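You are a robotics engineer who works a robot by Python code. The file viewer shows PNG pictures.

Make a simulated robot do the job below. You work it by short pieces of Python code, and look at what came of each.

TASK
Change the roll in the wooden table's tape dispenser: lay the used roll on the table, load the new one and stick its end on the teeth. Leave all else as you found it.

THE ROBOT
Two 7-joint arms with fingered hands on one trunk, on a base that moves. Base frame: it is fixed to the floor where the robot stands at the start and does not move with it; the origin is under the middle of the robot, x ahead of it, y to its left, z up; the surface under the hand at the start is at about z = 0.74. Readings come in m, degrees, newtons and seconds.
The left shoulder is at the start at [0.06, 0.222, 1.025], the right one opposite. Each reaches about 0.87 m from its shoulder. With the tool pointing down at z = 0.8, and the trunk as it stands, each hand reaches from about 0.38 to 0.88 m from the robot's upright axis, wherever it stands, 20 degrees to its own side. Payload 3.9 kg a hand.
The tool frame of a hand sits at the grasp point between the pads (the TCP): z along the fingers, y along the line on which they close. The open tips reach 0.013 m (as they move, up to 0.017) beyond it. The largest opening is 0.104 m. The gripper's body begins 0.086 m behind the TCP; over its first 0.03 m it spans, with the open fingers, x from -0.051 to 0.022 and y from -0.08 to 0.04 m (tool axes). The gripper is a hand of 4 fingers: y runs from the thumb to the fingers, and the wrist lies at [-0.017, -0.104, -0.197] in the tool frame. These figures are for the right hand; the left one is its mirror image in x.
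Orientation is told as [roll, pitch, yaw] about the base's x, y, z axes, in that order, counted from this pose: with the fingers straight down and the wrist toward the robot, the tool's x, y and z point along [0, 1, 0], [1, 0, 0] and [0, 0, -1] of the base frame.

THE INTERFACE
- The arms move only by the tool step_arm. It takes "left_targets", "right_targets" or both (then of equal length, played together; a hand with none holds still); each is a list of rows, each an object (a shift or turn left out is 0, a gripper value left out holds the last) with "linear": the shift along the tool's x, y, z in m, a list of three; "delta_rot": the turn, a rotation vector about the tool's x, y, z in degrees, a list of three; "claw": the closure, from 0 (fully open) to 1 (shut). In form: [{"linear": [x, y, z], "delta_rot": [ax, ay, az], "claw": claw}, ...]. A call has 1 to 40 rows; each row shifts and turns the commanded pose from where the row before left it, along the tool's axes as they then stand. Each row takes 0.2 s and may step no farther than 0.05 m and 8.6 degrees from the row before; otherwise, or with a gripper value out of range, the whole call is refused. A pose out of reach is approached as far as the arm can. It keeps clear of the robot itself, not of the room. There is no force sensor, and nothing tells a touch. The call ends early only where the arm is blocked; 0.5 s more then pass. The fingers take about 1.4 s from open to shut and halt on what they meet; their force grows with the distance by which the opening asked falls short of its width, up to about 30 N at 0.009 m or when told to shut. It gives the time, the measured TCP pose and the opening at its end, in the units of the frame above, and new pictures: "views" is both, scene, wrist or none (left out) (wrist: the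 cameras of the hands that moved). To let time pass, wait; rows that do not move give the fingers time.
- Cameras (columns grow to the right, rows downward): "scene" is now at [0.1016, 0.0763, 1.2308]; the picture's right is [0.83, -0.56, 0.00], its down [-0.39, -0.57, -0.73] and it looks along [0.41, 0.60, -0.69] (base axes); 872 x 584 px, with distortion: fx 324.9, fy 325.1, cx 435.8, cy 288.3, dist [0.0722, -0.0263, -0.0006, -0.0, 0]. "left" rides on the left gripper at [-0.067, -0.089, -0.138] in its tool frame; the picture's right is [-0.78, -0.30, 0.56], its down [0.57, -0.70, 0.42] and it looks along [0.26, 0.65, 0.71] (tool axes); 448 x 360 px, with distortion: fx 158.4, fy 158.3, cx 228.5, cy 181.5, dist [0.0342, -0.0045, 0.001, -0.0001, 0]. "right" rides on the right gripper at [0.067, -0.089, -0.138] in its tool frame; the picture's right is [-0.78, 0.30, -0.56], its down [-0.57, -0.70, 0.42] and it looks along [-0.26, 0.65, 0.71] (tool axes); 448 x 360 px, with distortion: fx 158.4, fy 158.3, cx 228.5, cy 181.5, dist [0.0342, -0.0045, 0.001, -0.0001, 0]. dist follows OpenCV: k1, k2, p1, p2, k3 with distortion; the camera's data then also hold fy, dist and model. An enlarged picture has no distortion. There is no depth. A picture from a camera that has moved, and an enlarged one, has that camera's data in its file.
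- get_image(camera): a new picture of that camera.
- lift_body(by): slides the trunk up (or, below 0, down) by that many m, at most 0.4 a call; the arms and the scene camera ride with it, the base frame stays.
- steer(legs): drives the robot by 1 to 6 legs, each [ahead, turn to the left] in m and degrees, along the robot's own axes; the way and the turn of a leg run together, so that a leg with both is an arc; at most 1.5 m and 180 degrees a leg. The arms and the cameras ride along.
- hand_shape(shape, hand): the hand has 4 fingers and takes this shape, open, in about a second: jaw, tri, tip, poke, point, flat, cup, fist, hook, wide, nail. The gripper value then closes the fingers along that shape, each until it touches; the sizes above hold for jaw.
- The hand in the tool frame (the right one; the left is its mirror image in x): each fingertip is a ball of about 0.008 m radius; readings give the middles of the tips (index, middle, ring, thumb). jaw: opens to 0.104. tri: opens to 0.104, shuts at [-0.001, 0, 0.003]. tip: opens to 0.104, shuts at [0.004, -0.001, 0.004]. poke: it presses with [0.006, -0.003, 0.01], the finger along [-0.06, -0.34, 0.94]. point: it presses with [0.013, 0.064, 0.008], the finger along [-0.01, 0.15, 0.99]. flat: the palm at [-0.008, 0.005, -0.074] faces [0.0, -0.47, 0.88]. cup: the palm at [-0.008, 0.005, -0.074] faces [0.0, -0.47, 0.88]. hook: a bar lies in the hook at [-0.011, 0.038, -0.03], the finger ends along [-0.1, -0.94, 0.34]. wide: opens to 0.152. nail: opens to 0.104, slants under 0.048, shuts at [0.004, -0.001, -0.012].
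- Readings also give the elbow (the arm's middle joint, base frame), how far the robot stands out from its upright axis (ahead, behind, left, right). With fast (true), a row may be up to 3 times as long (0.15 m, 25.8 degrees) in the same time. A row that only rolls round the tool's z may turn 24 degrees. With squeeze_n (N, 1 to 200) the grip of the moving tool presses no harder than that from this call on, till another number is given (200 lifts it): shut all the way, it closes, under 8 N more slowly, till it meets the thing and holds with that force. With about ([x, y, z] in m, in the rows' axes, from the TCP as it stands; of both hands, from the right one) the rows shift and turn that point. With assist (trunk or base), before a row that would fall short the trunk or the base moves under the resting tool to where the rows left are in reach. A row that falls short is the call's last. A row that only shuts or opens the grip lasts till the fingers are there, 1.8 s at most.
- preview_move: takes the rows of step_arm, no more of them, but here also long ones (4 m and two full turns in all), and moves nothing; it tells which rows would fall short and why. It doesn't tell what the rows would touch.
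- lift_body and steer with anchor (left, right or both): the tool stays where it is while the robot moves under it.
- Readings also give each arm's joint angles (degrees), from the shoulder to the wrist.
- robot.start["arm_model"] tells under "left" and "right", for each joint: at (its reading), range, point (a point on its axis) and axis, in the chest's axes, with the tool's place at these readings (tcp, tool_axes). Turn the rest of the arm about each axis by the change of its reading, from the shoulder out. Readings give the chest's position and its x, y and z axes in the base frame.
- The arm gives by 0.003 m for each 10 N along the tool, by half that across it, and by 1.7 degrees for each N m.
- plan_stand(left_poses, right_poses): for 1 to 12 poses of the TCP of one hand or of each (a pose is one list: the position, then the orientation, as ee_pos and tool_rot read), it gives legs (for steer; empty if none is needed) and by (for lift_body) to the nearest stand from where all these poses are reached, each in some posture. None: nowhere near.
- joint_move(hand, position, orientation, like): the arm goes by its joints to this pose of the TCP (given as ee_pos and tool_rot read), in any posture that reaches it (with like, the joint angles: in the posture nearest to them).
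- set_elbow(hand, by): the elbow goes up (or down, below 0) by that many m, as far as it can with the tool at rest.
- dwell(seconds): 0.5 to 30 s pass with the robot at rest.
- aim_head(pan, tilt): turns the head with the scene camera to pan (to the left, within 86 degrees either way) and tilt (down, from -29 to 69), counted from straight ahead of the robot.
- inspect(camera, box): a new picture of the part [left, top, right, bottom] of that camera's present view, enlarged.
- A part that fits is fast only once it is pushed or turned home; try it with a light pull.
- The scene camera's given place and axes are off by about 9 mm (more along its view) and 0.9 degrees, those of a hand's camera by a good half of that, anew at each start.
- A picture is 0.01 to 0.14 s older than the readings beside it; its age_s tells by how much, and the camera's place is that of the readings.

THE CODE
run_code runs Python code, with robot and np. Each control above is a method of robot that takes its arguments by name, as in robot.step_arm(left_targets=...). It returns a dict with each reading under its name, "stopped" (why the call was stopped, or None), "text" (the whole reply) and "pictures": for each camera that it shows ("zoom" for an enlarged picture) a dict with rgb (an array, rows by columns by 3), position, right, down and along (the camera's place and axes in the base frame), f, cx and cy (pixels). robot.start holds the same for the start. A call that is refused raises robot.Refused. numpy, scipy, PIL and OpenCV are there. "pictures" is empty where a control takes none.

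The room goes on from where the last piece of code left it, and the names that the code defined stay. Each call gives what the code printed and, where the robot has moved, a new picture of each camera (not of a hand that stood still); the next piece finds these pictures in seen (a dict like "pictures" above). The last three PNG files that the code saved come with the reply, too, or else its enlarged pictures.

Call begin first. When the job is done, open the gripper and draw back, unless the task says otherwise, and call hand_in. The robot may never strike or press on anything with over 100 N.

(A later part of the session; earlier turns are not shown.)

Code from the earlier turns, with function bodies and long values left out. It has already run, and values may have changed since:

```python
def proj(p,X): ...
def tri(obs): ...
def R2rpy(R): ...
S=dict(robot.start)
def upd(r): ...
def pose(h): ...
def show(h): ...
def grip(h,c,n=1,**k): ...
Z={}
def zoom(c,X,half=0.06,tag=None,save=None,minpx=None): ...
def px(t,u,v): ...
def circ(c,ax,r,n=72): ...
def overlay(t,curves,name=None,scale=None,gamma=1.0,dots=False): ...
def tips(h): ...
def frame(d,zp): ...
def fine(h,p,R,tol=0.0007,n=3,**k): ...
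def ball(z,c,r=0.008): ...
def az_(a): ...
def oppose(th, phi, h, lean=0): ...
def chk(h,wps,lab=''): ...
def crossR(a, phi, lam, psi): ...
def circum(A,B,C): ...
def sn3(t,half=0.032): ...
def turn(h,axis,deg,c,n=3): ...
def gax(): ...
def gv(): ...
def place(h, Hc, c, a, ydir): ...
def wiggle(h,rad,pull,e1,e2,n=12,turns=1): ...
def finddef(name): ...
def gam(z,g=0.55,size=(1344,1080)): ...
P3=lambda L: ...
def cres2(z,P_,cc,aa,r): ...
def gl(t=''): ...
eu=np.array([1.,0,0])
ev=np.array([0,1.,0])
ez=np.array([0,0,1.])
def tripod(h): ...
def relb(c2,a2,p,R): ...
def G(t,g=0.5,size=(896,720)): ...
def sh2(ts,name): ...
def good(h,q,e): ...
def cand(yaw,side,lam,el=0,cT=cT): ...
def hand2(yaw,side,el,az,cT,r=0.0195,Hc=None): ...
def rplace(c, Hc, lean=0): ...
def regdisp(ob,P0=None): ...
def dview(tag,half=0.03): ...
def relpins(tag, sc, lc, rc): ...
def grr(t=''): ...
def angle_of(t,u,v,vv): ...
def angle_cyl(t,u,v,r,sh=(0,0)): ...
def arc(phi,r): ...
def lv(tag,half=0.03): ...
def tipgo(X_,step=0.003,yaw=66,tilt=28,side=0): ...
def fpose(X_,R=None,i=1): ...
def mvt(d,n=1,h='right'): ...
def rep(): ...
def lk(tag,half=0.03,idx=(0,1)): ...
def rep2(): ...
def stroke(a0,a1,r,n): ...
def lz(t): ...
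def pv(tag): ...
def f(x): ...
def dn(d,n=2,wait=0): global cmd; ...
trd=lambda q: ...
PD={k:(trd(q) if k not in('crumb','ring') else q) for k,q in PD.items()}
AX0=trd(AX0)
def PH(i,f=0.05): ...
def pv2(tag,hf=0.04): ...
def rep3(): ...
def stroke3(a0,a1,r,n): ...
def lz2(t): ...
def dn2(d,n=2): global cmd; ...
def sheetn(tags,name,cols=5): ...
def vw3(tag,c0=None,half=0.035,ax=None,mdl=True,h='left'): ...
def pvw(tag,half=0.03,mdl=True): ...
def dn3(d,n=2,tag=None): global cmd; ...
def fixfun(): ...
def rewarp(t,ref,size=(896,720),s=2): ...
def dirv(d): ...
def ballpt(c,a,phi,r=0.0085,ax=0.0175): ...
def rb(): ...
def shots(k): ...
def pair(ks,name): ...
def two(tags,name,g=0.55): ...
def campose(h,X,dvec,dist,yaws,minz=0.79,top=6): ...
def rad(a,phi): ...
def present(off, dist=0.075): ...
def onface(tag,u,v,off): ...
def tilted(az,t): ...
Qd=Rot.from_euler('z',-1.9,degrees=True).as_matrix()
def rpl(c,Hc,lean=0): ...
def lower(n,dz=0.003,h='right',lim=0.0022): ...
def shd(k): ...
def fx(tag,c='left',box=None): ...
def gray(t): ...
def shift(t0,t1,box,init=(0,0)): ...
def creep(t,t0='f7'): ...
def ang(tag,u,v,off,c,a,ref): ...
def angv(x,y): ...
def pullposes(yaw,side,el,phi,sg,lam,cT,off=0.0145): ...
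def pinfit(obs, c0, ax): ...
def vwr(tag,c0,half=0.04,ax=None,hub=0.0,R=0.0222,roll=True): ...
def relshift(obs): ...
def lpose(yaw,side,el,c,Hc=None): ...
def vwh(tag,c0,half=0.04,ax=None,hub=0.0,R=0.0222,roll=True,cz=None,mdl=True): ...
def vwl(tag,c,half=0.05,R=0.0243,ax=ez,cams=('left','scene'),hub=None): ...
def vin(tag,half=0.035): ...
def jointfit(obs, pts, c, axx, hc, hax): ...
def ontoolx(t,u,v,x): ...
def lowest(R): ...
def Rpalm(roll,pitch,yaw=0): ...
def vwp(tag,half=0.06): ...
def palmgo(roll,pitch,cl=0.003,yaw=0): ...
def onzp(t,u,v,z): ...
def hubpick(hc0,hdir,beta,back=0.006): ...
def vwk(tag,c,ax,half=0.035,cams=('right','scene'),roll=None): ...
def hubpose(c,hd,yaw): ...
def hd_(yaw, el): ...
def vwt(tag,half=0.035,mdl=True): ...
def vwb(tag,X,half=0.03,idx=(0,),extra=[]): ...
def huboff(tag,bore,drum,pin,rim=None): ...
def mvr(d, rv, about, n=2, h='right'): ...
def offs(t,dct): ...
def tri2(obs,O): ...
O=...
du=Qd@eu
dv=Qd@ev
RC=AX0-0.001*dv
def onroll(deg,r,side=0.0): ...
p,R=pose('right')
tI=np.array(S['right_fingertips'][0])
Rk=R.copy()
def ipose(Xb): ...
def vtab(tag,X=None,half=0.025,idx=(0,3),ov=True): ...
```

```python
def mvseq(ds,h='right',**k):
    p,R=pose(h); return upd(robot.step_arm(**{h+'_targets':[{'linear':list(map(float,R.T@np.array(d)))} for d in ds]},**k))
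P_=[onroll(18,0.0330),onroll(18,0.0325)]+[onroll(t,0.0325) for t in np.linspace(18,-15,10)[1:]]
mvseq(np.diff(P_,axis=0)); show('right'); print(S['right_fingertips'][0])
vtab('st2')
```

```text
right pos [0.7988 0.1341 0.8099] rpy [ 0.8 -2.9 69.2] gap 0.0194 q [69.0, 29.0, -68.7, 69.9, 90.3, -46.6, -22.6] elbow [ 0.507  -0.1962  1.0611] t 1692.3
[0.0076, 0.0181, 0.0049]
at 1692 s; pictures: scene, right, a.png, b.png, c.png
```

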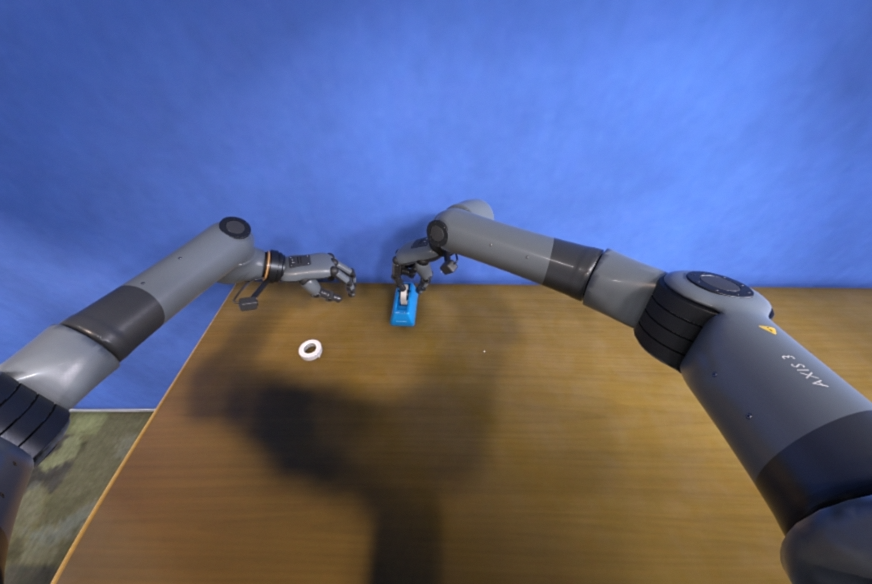

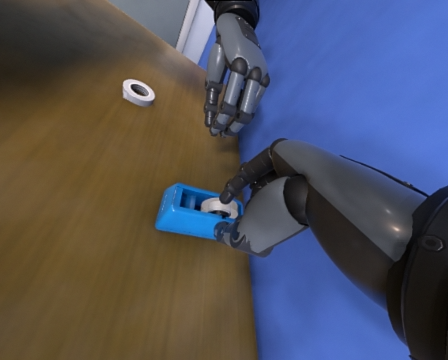

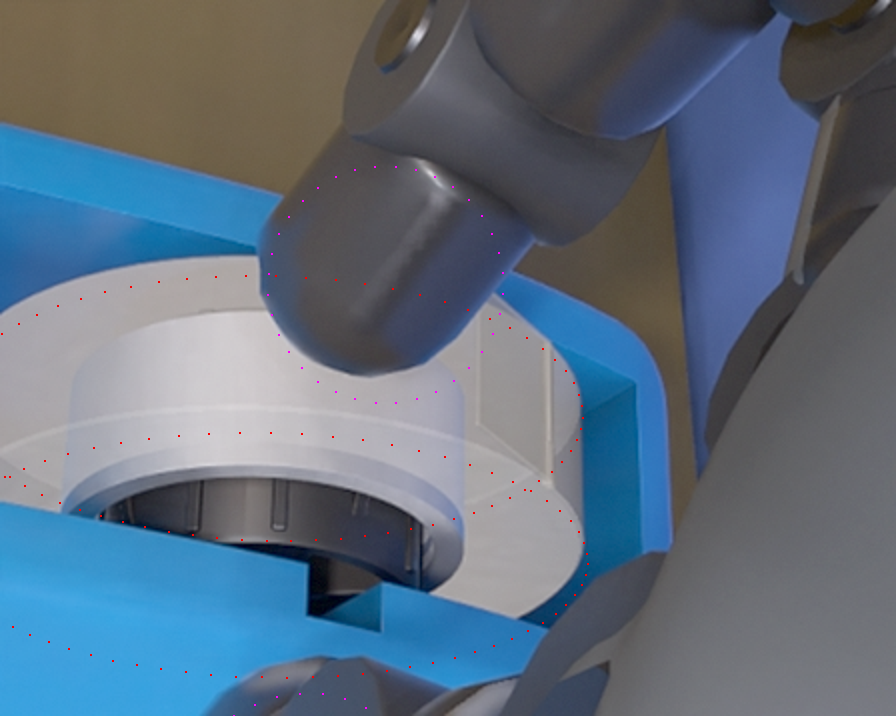

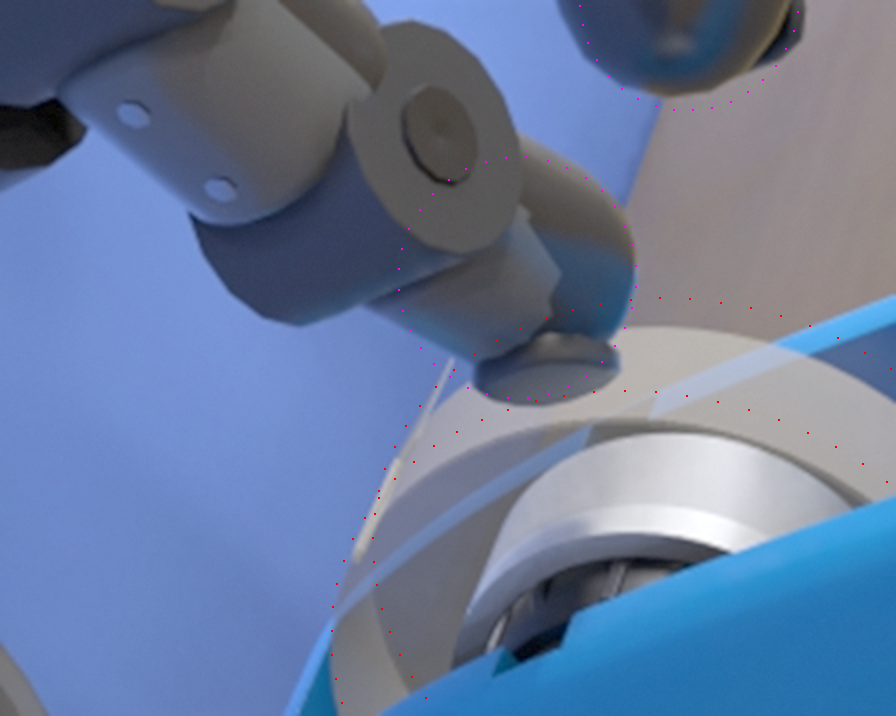

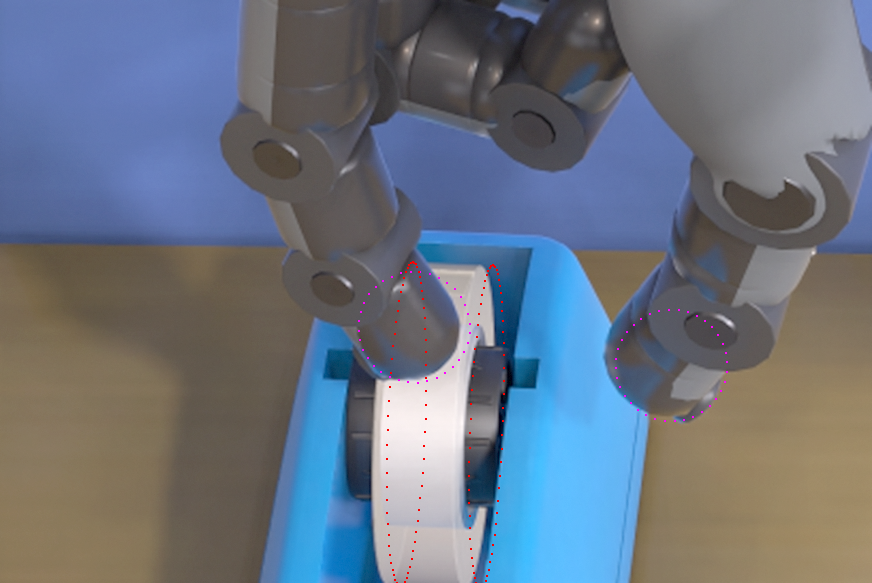

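```python
P_=[onroll(t,0.0325) for t in np.linspace(-15,-25,4)]
mvseq(np.diff(P_,axis=0))
P_=[onroll(-25,r_) for r_ in (0.0325,0.0332,0.034,0.035,0.037,0.041,0.048)]
mvseq(np.diff(P_,axis=0)); show('right')
vtab('st3',ov=False)
```

```text
right pos [0.7859 0.1345 0.822 ] rpy [ 0.7 -2.5 69.2] gap 0.0213 q [69.0, 31.6, -69.0, 75.4, 88.2, -46.7, -18.4] elbow [ 0.5023 -0.2094  1.0649] t 1694.7
at 1695 s; pictures: scene, right, a.png, b.png, c.png
```

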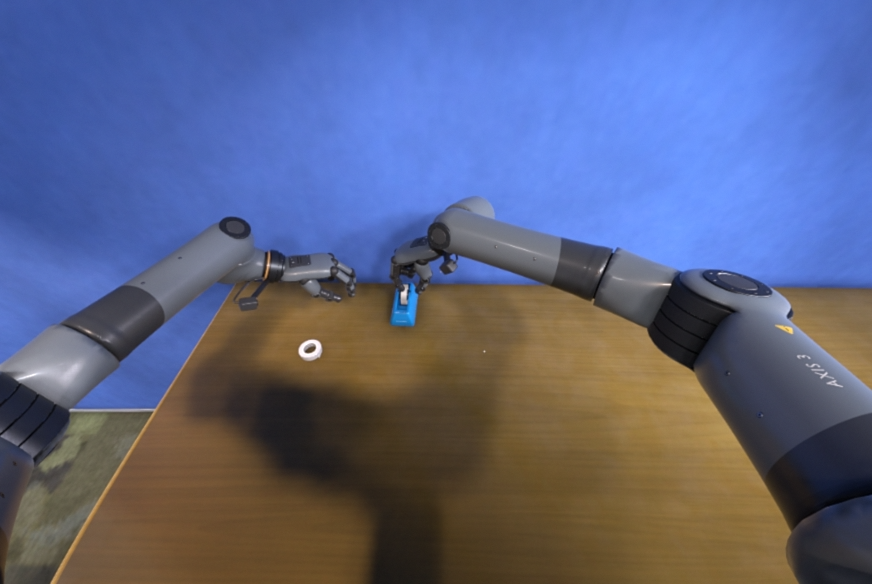

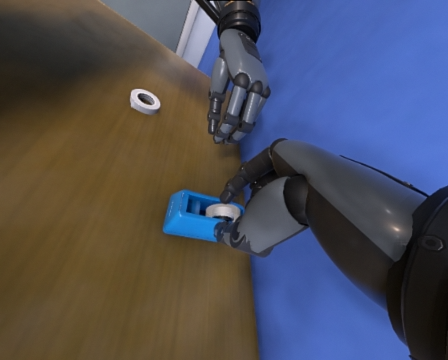

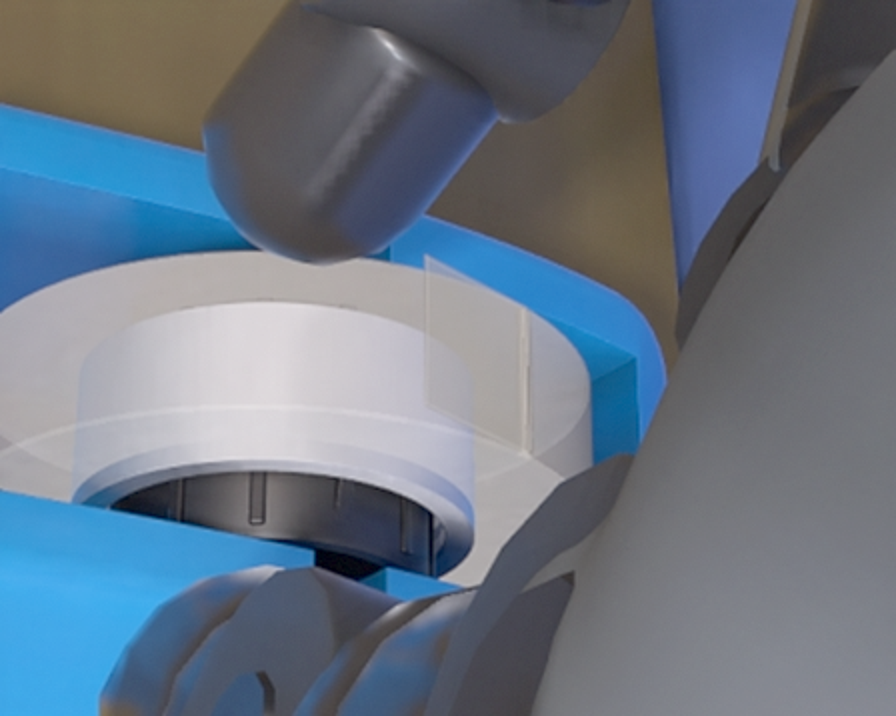

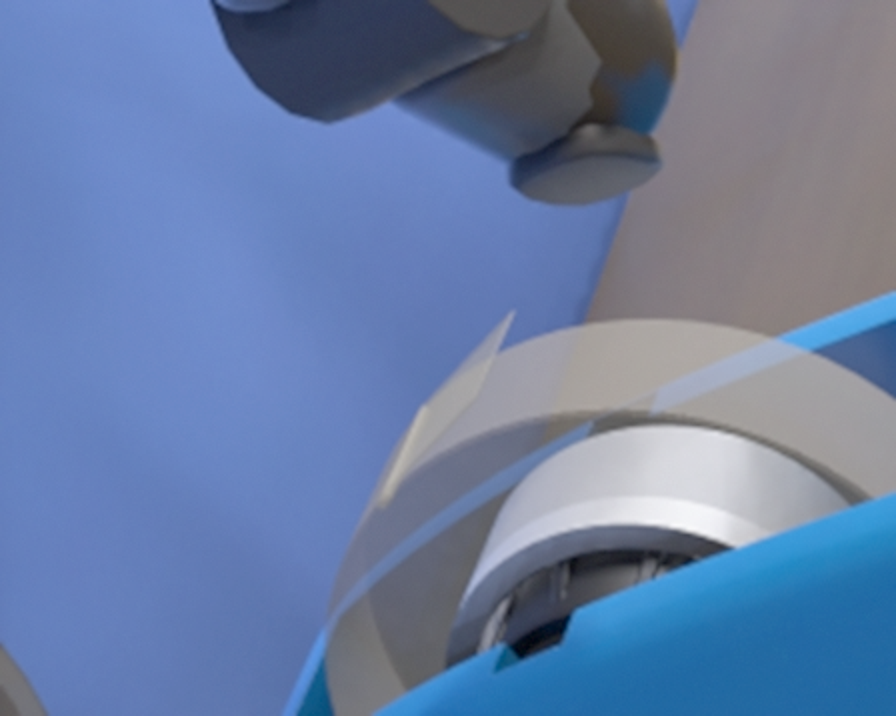

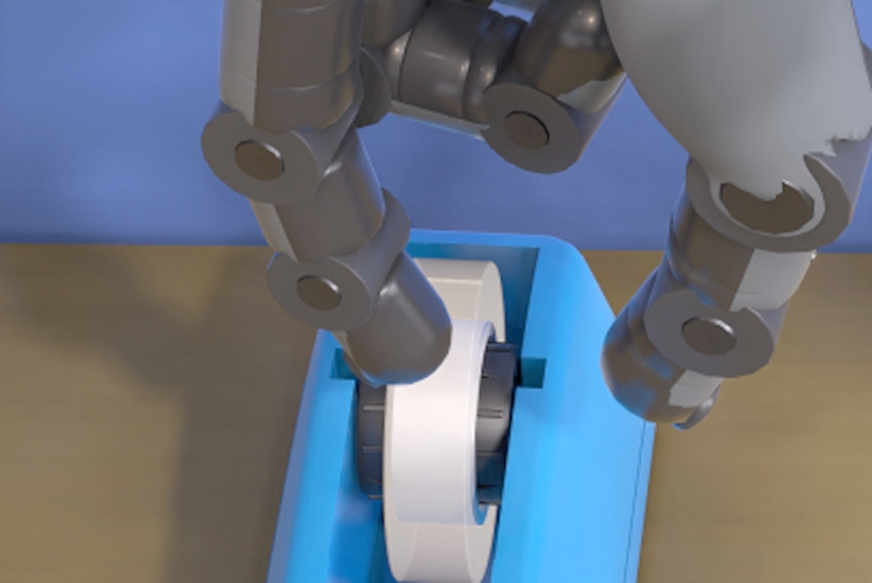

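```python
O={'st3l':offs('st3l',dict(SLb=(520,657),SLf=(563,640))),'st3r':offs('st3r',dict(A=(635,357))),'st3s':offs('st3s',dict(SRb=(546,360),SRf=(543,388),SLf=(331,379)))}
for nm,ob in dict(tipL=[('st3r',425,256),('st3l',478,395)],tipR=[('st3r',426,404),('st3l',514,312)],rootL=[('st3r',524,310),('st3l',382,503)],rootR=[('st3r',529,453),('st3l',423,406)]).items():
    X,er=tri2(ob,O); d=(X-AX0)*1e3; print(nm,d.round(1),'r',np.hypot(d[0],d[2]).round(1),'ang behind top',np.degrees(np.arctan2(d[0],d[2])).round(1),er)
X=np.array([0.749,0.154,0.7815])
zoom('scene',X,0.016,'th1s',minpx=9); zoom('left',X,0.022,'th1l',minpx=12); zoom('right',X,0.022,'th1r',minpx=12)
overlay('th1s',[],'a.png',gamma=0.9); overlay('th1l',[],'b.png',gamma=0.8); overlay('th1r',[],'c.png',gamma=0.9)
```

```text
st3l [[10.7, -4.6], [-1.5, 2.1]]
st3r [[2.1, -7.0]]
st3s [[-5.0, -1.3], [-4.1, -2.8], [-4.8, -2.9]]
tipL [-3.   5.8 25.9] r 26.1 ang behind top -6.6 [0.3 0.3]
tipR [-3.3 -5.2 25.8] r 26.0 ang behind top -7.2 [0.4 0.4]
rootL [ 8.4  5.5 22.5] r 24.0 ang behind top 20.5 [0.5 0.5]
rootR [ 7.5 -5.8 23.1] r 24.2 ang behind top 18.0 [0.3 0.3]
at 1695 s; pictures: a.png, b.png, c.png
```

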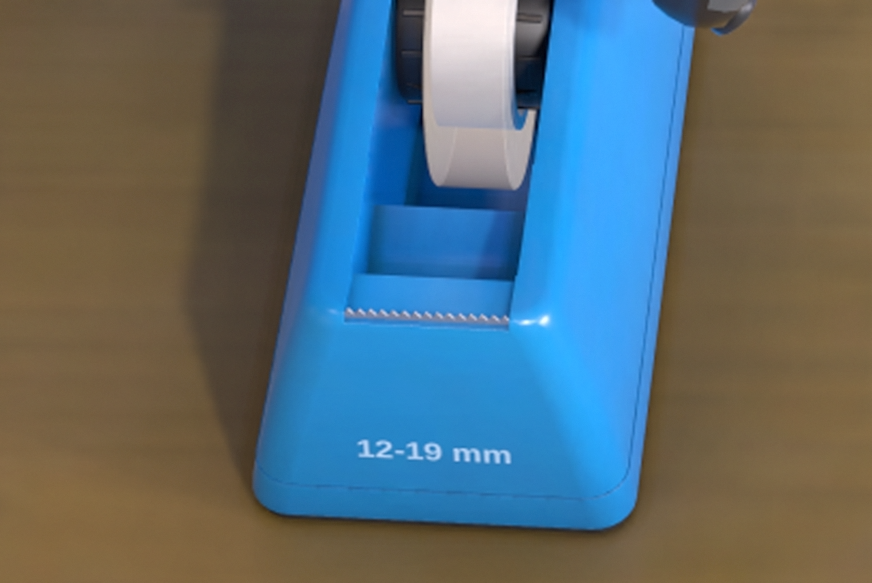

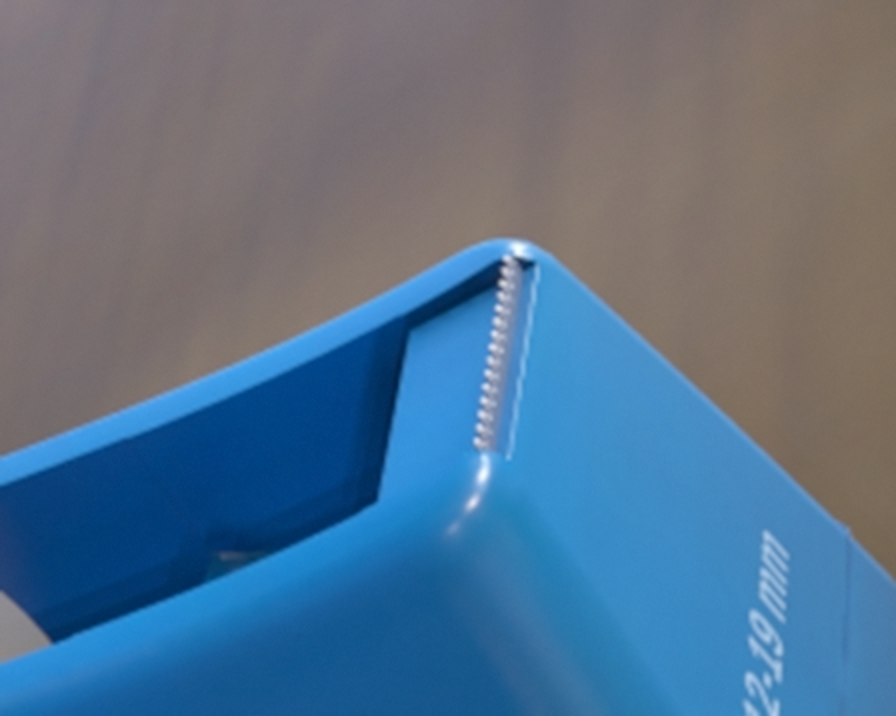

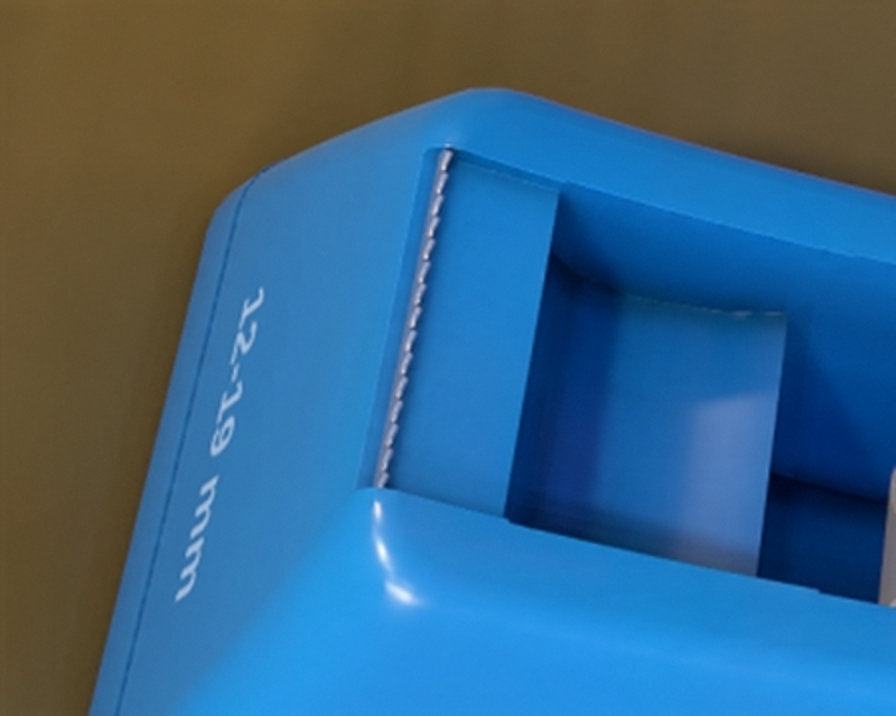

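```python
RC=AX0.copy()
MT=np.array([0.0035,-0.001,0.004]); AT=np.array([0.274,0.962,0.0])
Rt=frame(dv,-ez)@frame(AT,[0,0,1.]).T; print(R2rpy(Rt))
def tpose(M,R=None):
    R=Rt if R is None else R; return np.array(M)-R@MT
M=AX0-0.0012*du+0.027*ez
fine('right',tpose(M+[0,0,0.022]),Rt,step=0.006)
fine('right',tpose(M+[0,0,0.008]),Rt,step=0.004)
fine('right',tpose(M),Rt,step=0.003)
print((np.array(tips('right'))[[0,3]]-AX0)*1e3)
vtab('ep0',half=0.022)
```

```text
[ 0.      0.     72.2018]
right pos [0.8092 0.1538 0.8279] rpy [ 0.  -0.1 72.3] gap 0.0213 q [73.4, 22.7, -67.2, 60.8, 92.3, -52.2, -27.6] elbow [ 0.5116 -0.1598  1.0741] t 1697.5
right pos [0.8086 0.1515 0.8148] rpy [ 0.   0.  72.3] gap 0.0213 q [72.2, 22.0, -67.4, 59.9, 91.9, -51.4, -28.5] elbow [ 0.5108 -0.156   1.068 ] t 1699.2
right pos [0.8093 0.1522 0.8064] rpy [ 0.  -0.1 71.9] gap 0.0213 q [71.6, 21.5, -67.6, 59.3, 91.3, -50.6, -28.7] elbow [ 0.507  -0.1557  1.063 ] t 1701.1
[[ -0.8026  19.0685  25.9306]
 [ -3.747  -18.2654  26.567 ]]
at 1701 s; pictures: scene, right, a.png, b.png, c.png
```

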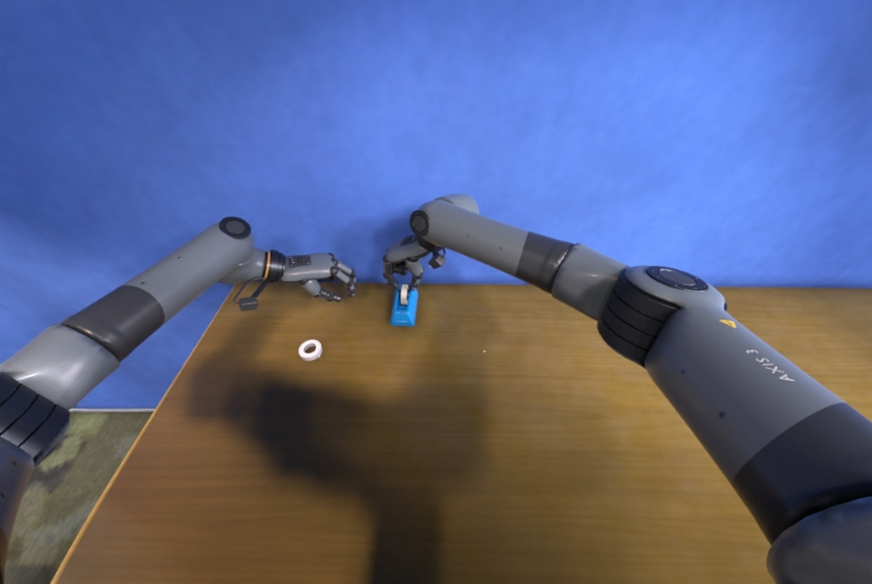

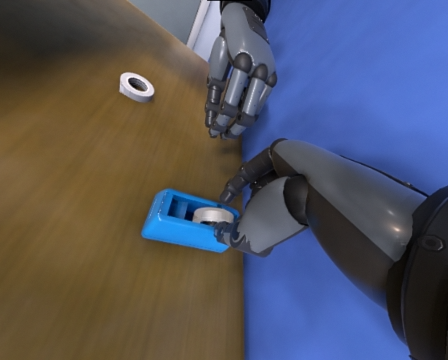

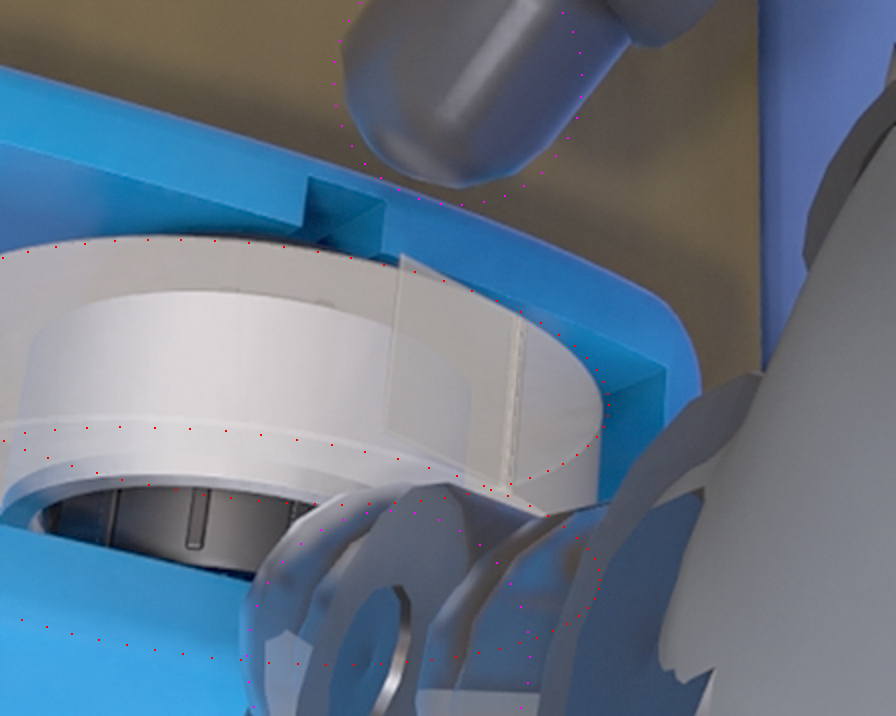

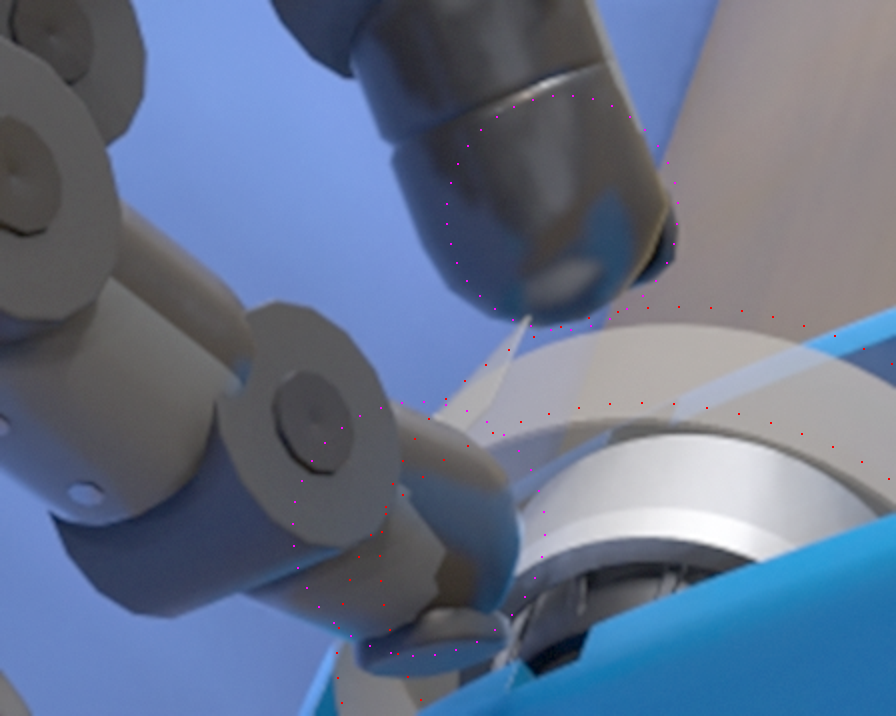

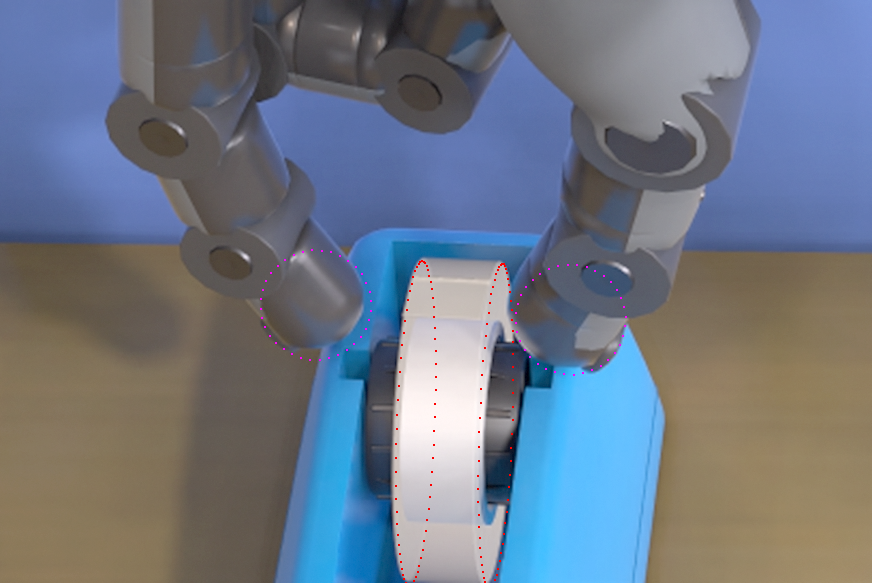

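```python
O={'ep0l':np.array([0,0.]),'ep0r':offs('ep0r',dict(A=(665,366),SLb=(385,201),SLf=(307,176))),'ep0s':offs('ep0s',dict(SRf=(551,388),SLf=(340,379)))}
O['ep0l']=offs('ep0l',dict(SLb=(537,677),SLf=(581,660)))
for nm,ob in dict(tipL=[('ep0r',401,254),('ep0l',492,398)],tipR=[('ep0r',385,428),('ep0l',529,316)],idx=[('ep0r',452,78),('ep0l',411,522),('ep0s',313,298)],thumb=[('ep0r',378,632),('ep0l',547,205),('ep0s',566,312)]).items():
    X,er=tri2(ob,O); d=(X-AX0)*1e3; print(nm,d.round(1),'r',np.hypot(d[0],d[2]).round(1),'ang behind top',np.degrees(np.arctan2(d[0],d[2])).round(1),er)
```

```text
ep0r [[-4.4, -6.9], [-4.3, -7.2], [-6.2, -7.9]]
ep0s [[-5.1, -2.2], [-4.7, -2.3]]
ep0l [[11.6, -3.5], [-1.3, 3.8]]
tipL [-3.2  5.5 26.3] r 26.5 ang behind top -6.9 [0.4 0.4]
tipR [-3.3 -5.4 26. ] r 26.2 ang behind top -7.3 [0.5 0.5]
idx [-0.2 18.5 26.4] r 26.4 ang behind top -0.5 [0.6 0.5 0.2]
thumb [ -3.6 -18.1  27.7] r 28.0 ang behind top -7.4 [0.8 0.9 0.4]
at 1701 s; pictures: none, as the robot has not moved
```

```python
mvt(0.0012*du-0.0004*ez,2)
grip('right',1.0,1,squeeze_n=4); upd(robot.dwell(seconds=1.0)); show('right'); print(S['right_fingertips'])
print((np.array(tips('right'))[[0,3]]-AX0)*1e3)
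vtab('ep1',half=0.022,ov=False)
```

```text
right pos [0.8103 0.1538 0.8088] rpy [-0.1 -0.2 71.9] gap 0.0008 q [72.0, 21.1, -67.4, 58.6, 91.5, -50.8, -29.0] elbow [ 0.5103 -0.1516  1.0663] t 1703.7
[[0.0072, 0.0045, 0.0034], [-0.0105, -0.0029, -0.0528], [-0.0297, -0.0064, -0.0611], [-0.0002, -0.0065, 0.0019]]
[[-2.4984  7.9394 29.7032]
 [ 1.1138 -4.8195 31.1777]]
at 1704 s; pictures: scene, right, a.png, b.png, c.png
```

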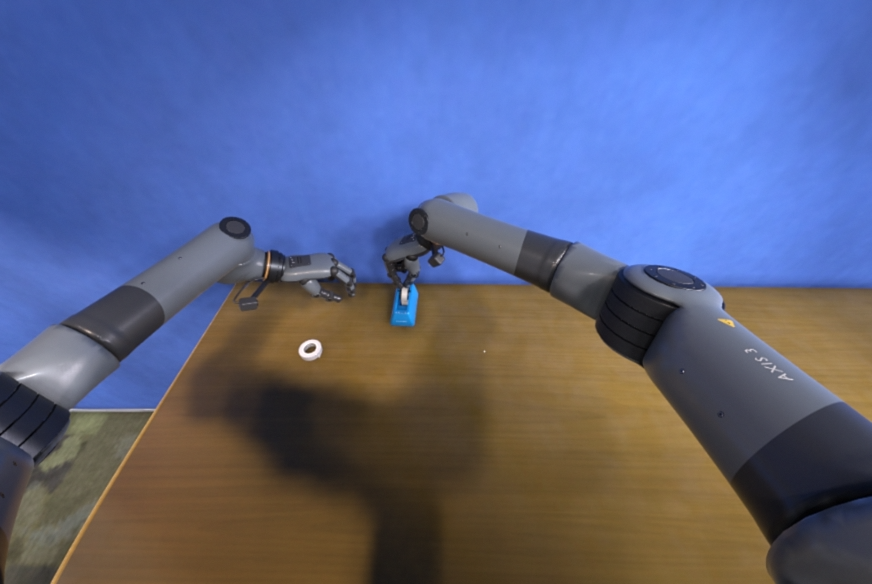

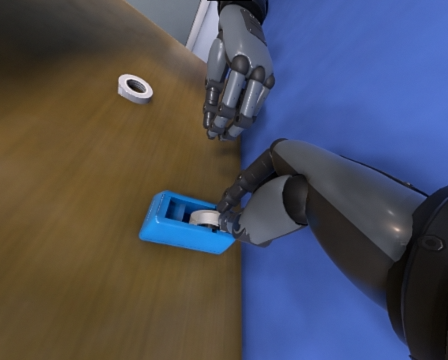

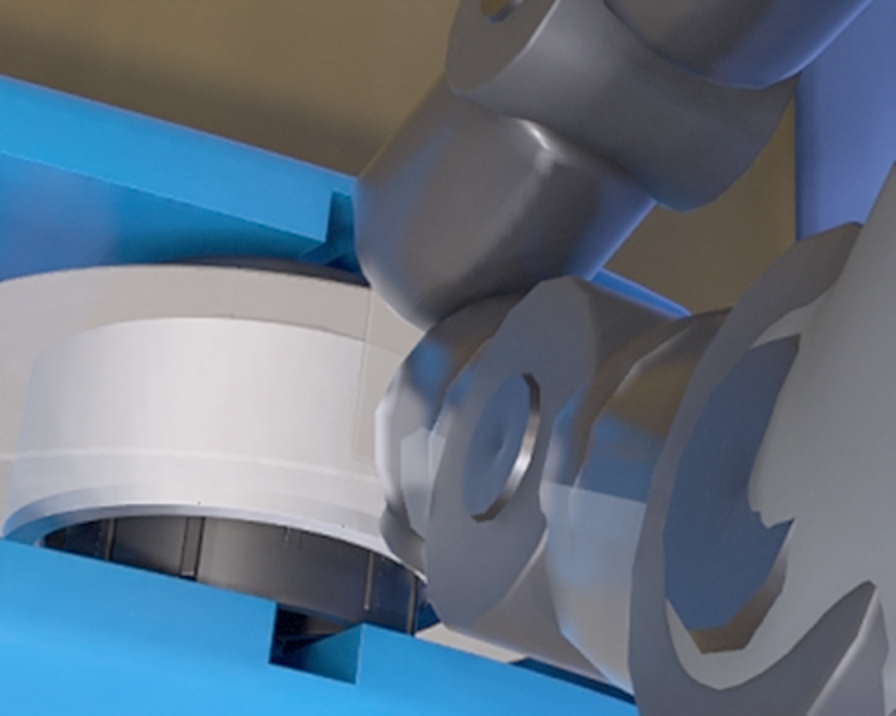

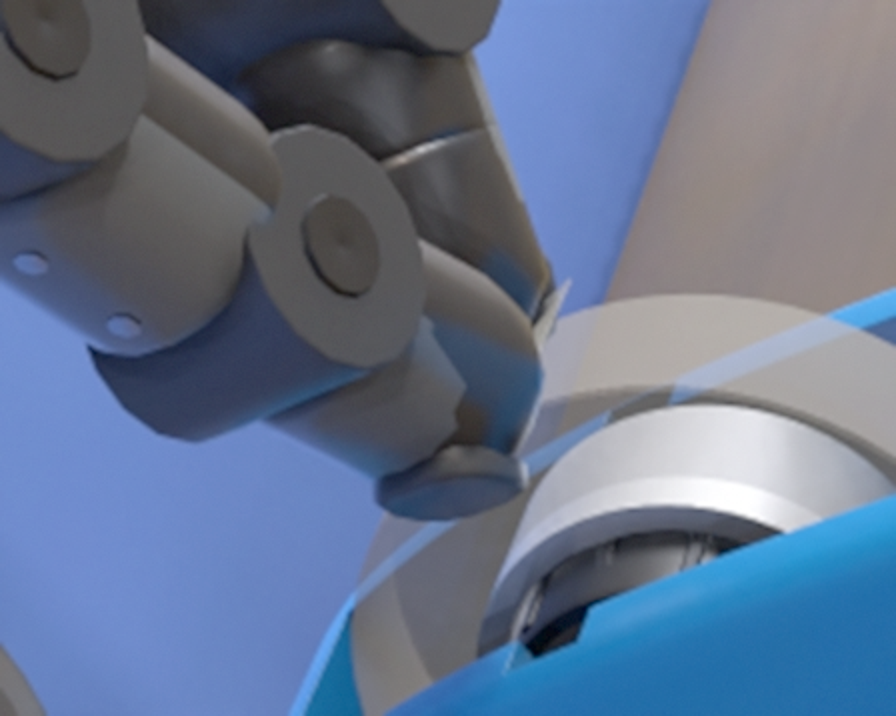

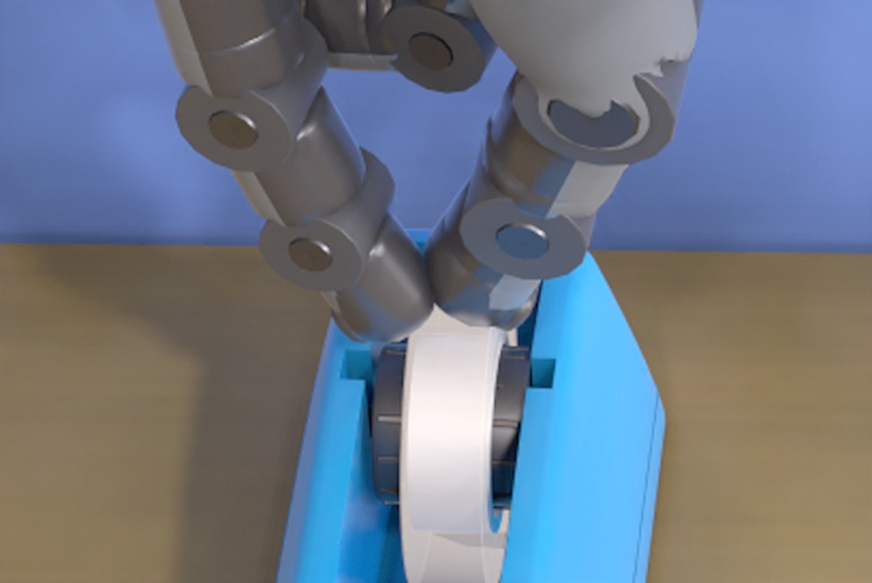

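```python
mvseq([0.001*ez]*4+[0.001*ez-0.001*du]*4); show('right'); print(S['right_fingertips'])
print((np.array(tips('right'))[[0,3]]-AX0)*1e3)
vtab('ep2',half=0.022,ov=False)
```

```text
right pos [0.8064 0.1528 0.8155] rpy [-0.1 -0.1 71.9] gap 0.0 q [72.2, 22.3, -68.5, 60.7, 91.7, -50.2, -27.5] elbow [ 0.5093 -0.1545  1.0679] t 1705.8
[[0.0069, 0.0039, 0.0027], [-0.0103, -0.0034, -0.052], [-0.0303, -0.0058, -0.0604], [-0.0002, -0.0065, 0.0019]]
[[-6.2778  6.1894 37.0948]
 [-2.7619 -5.9027 37.889 ]]
at 1706 s; pictures: scene, right, a.png, b.png, c.png
```

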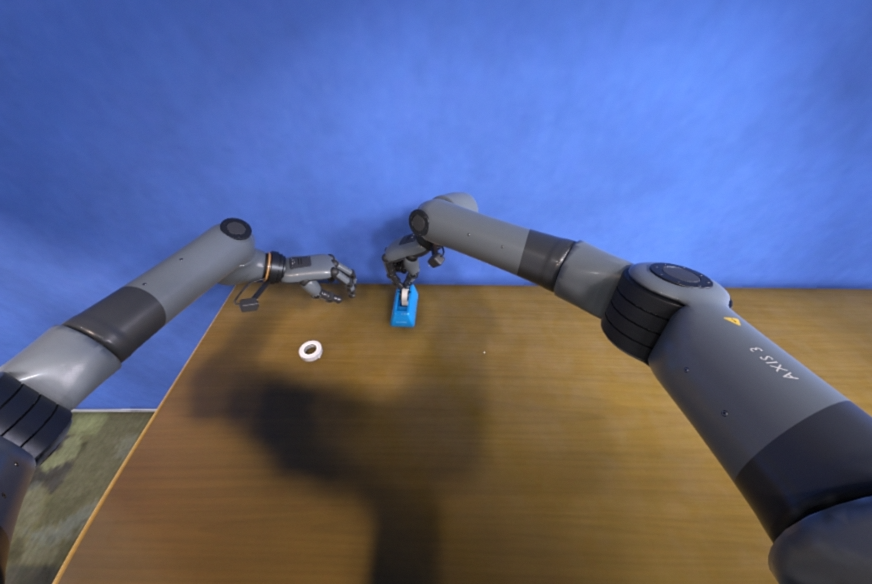

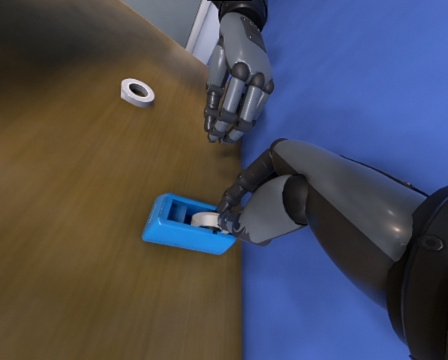

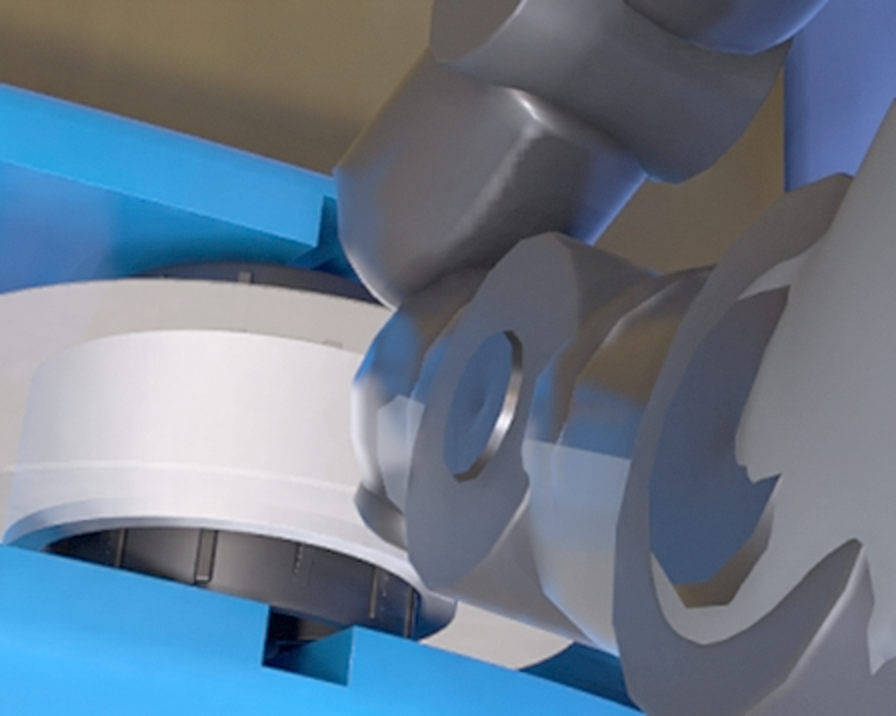

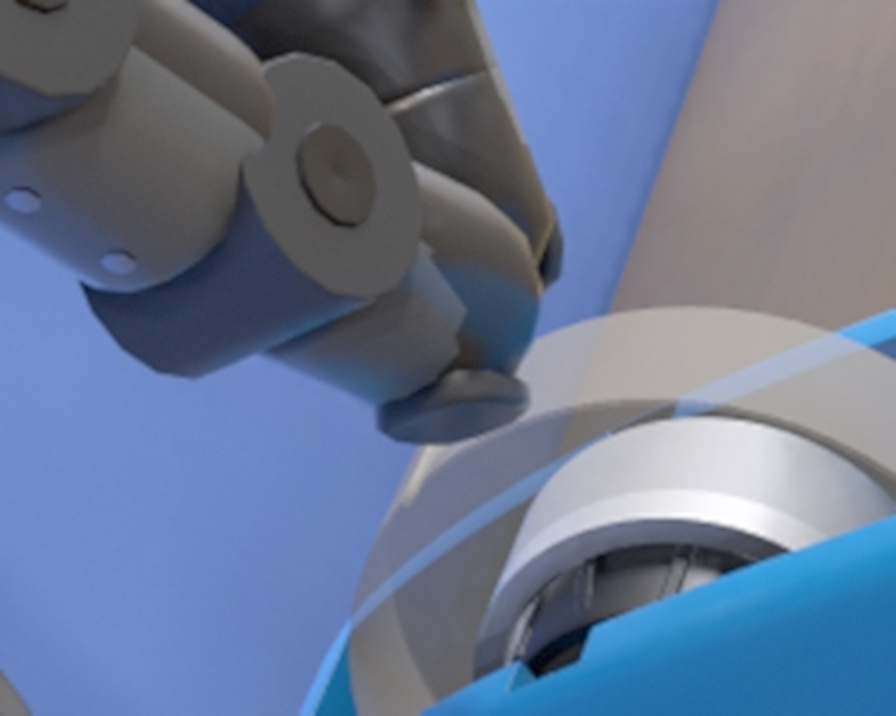

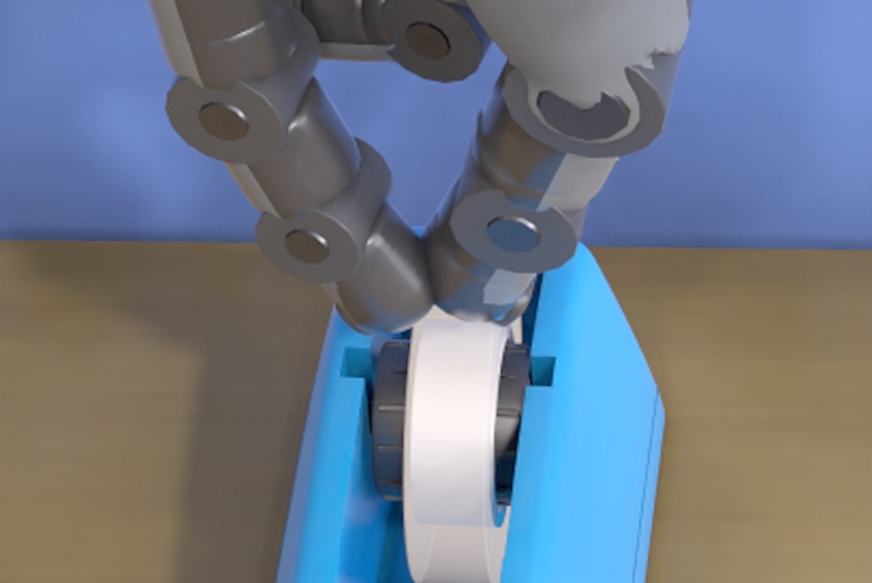

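```python
mvseq([0.001*ez-0.0013*du]*6); show('right')
vtab('ep3',half=0.022,ov=False)
```

```text
right pos [0.7996 0.1515 0.8201] rpy [-0.1 -0.1 71.9] gap 0.0007 q [71.9, 24.7, -68.8, 65.2, 90.5, -50.1, -24.7] elbow [ 0.5066 -0.1701  1.0698] t 1707.5
at 1708 s; pictures: scene, right, a.png, b.png, c.png
```

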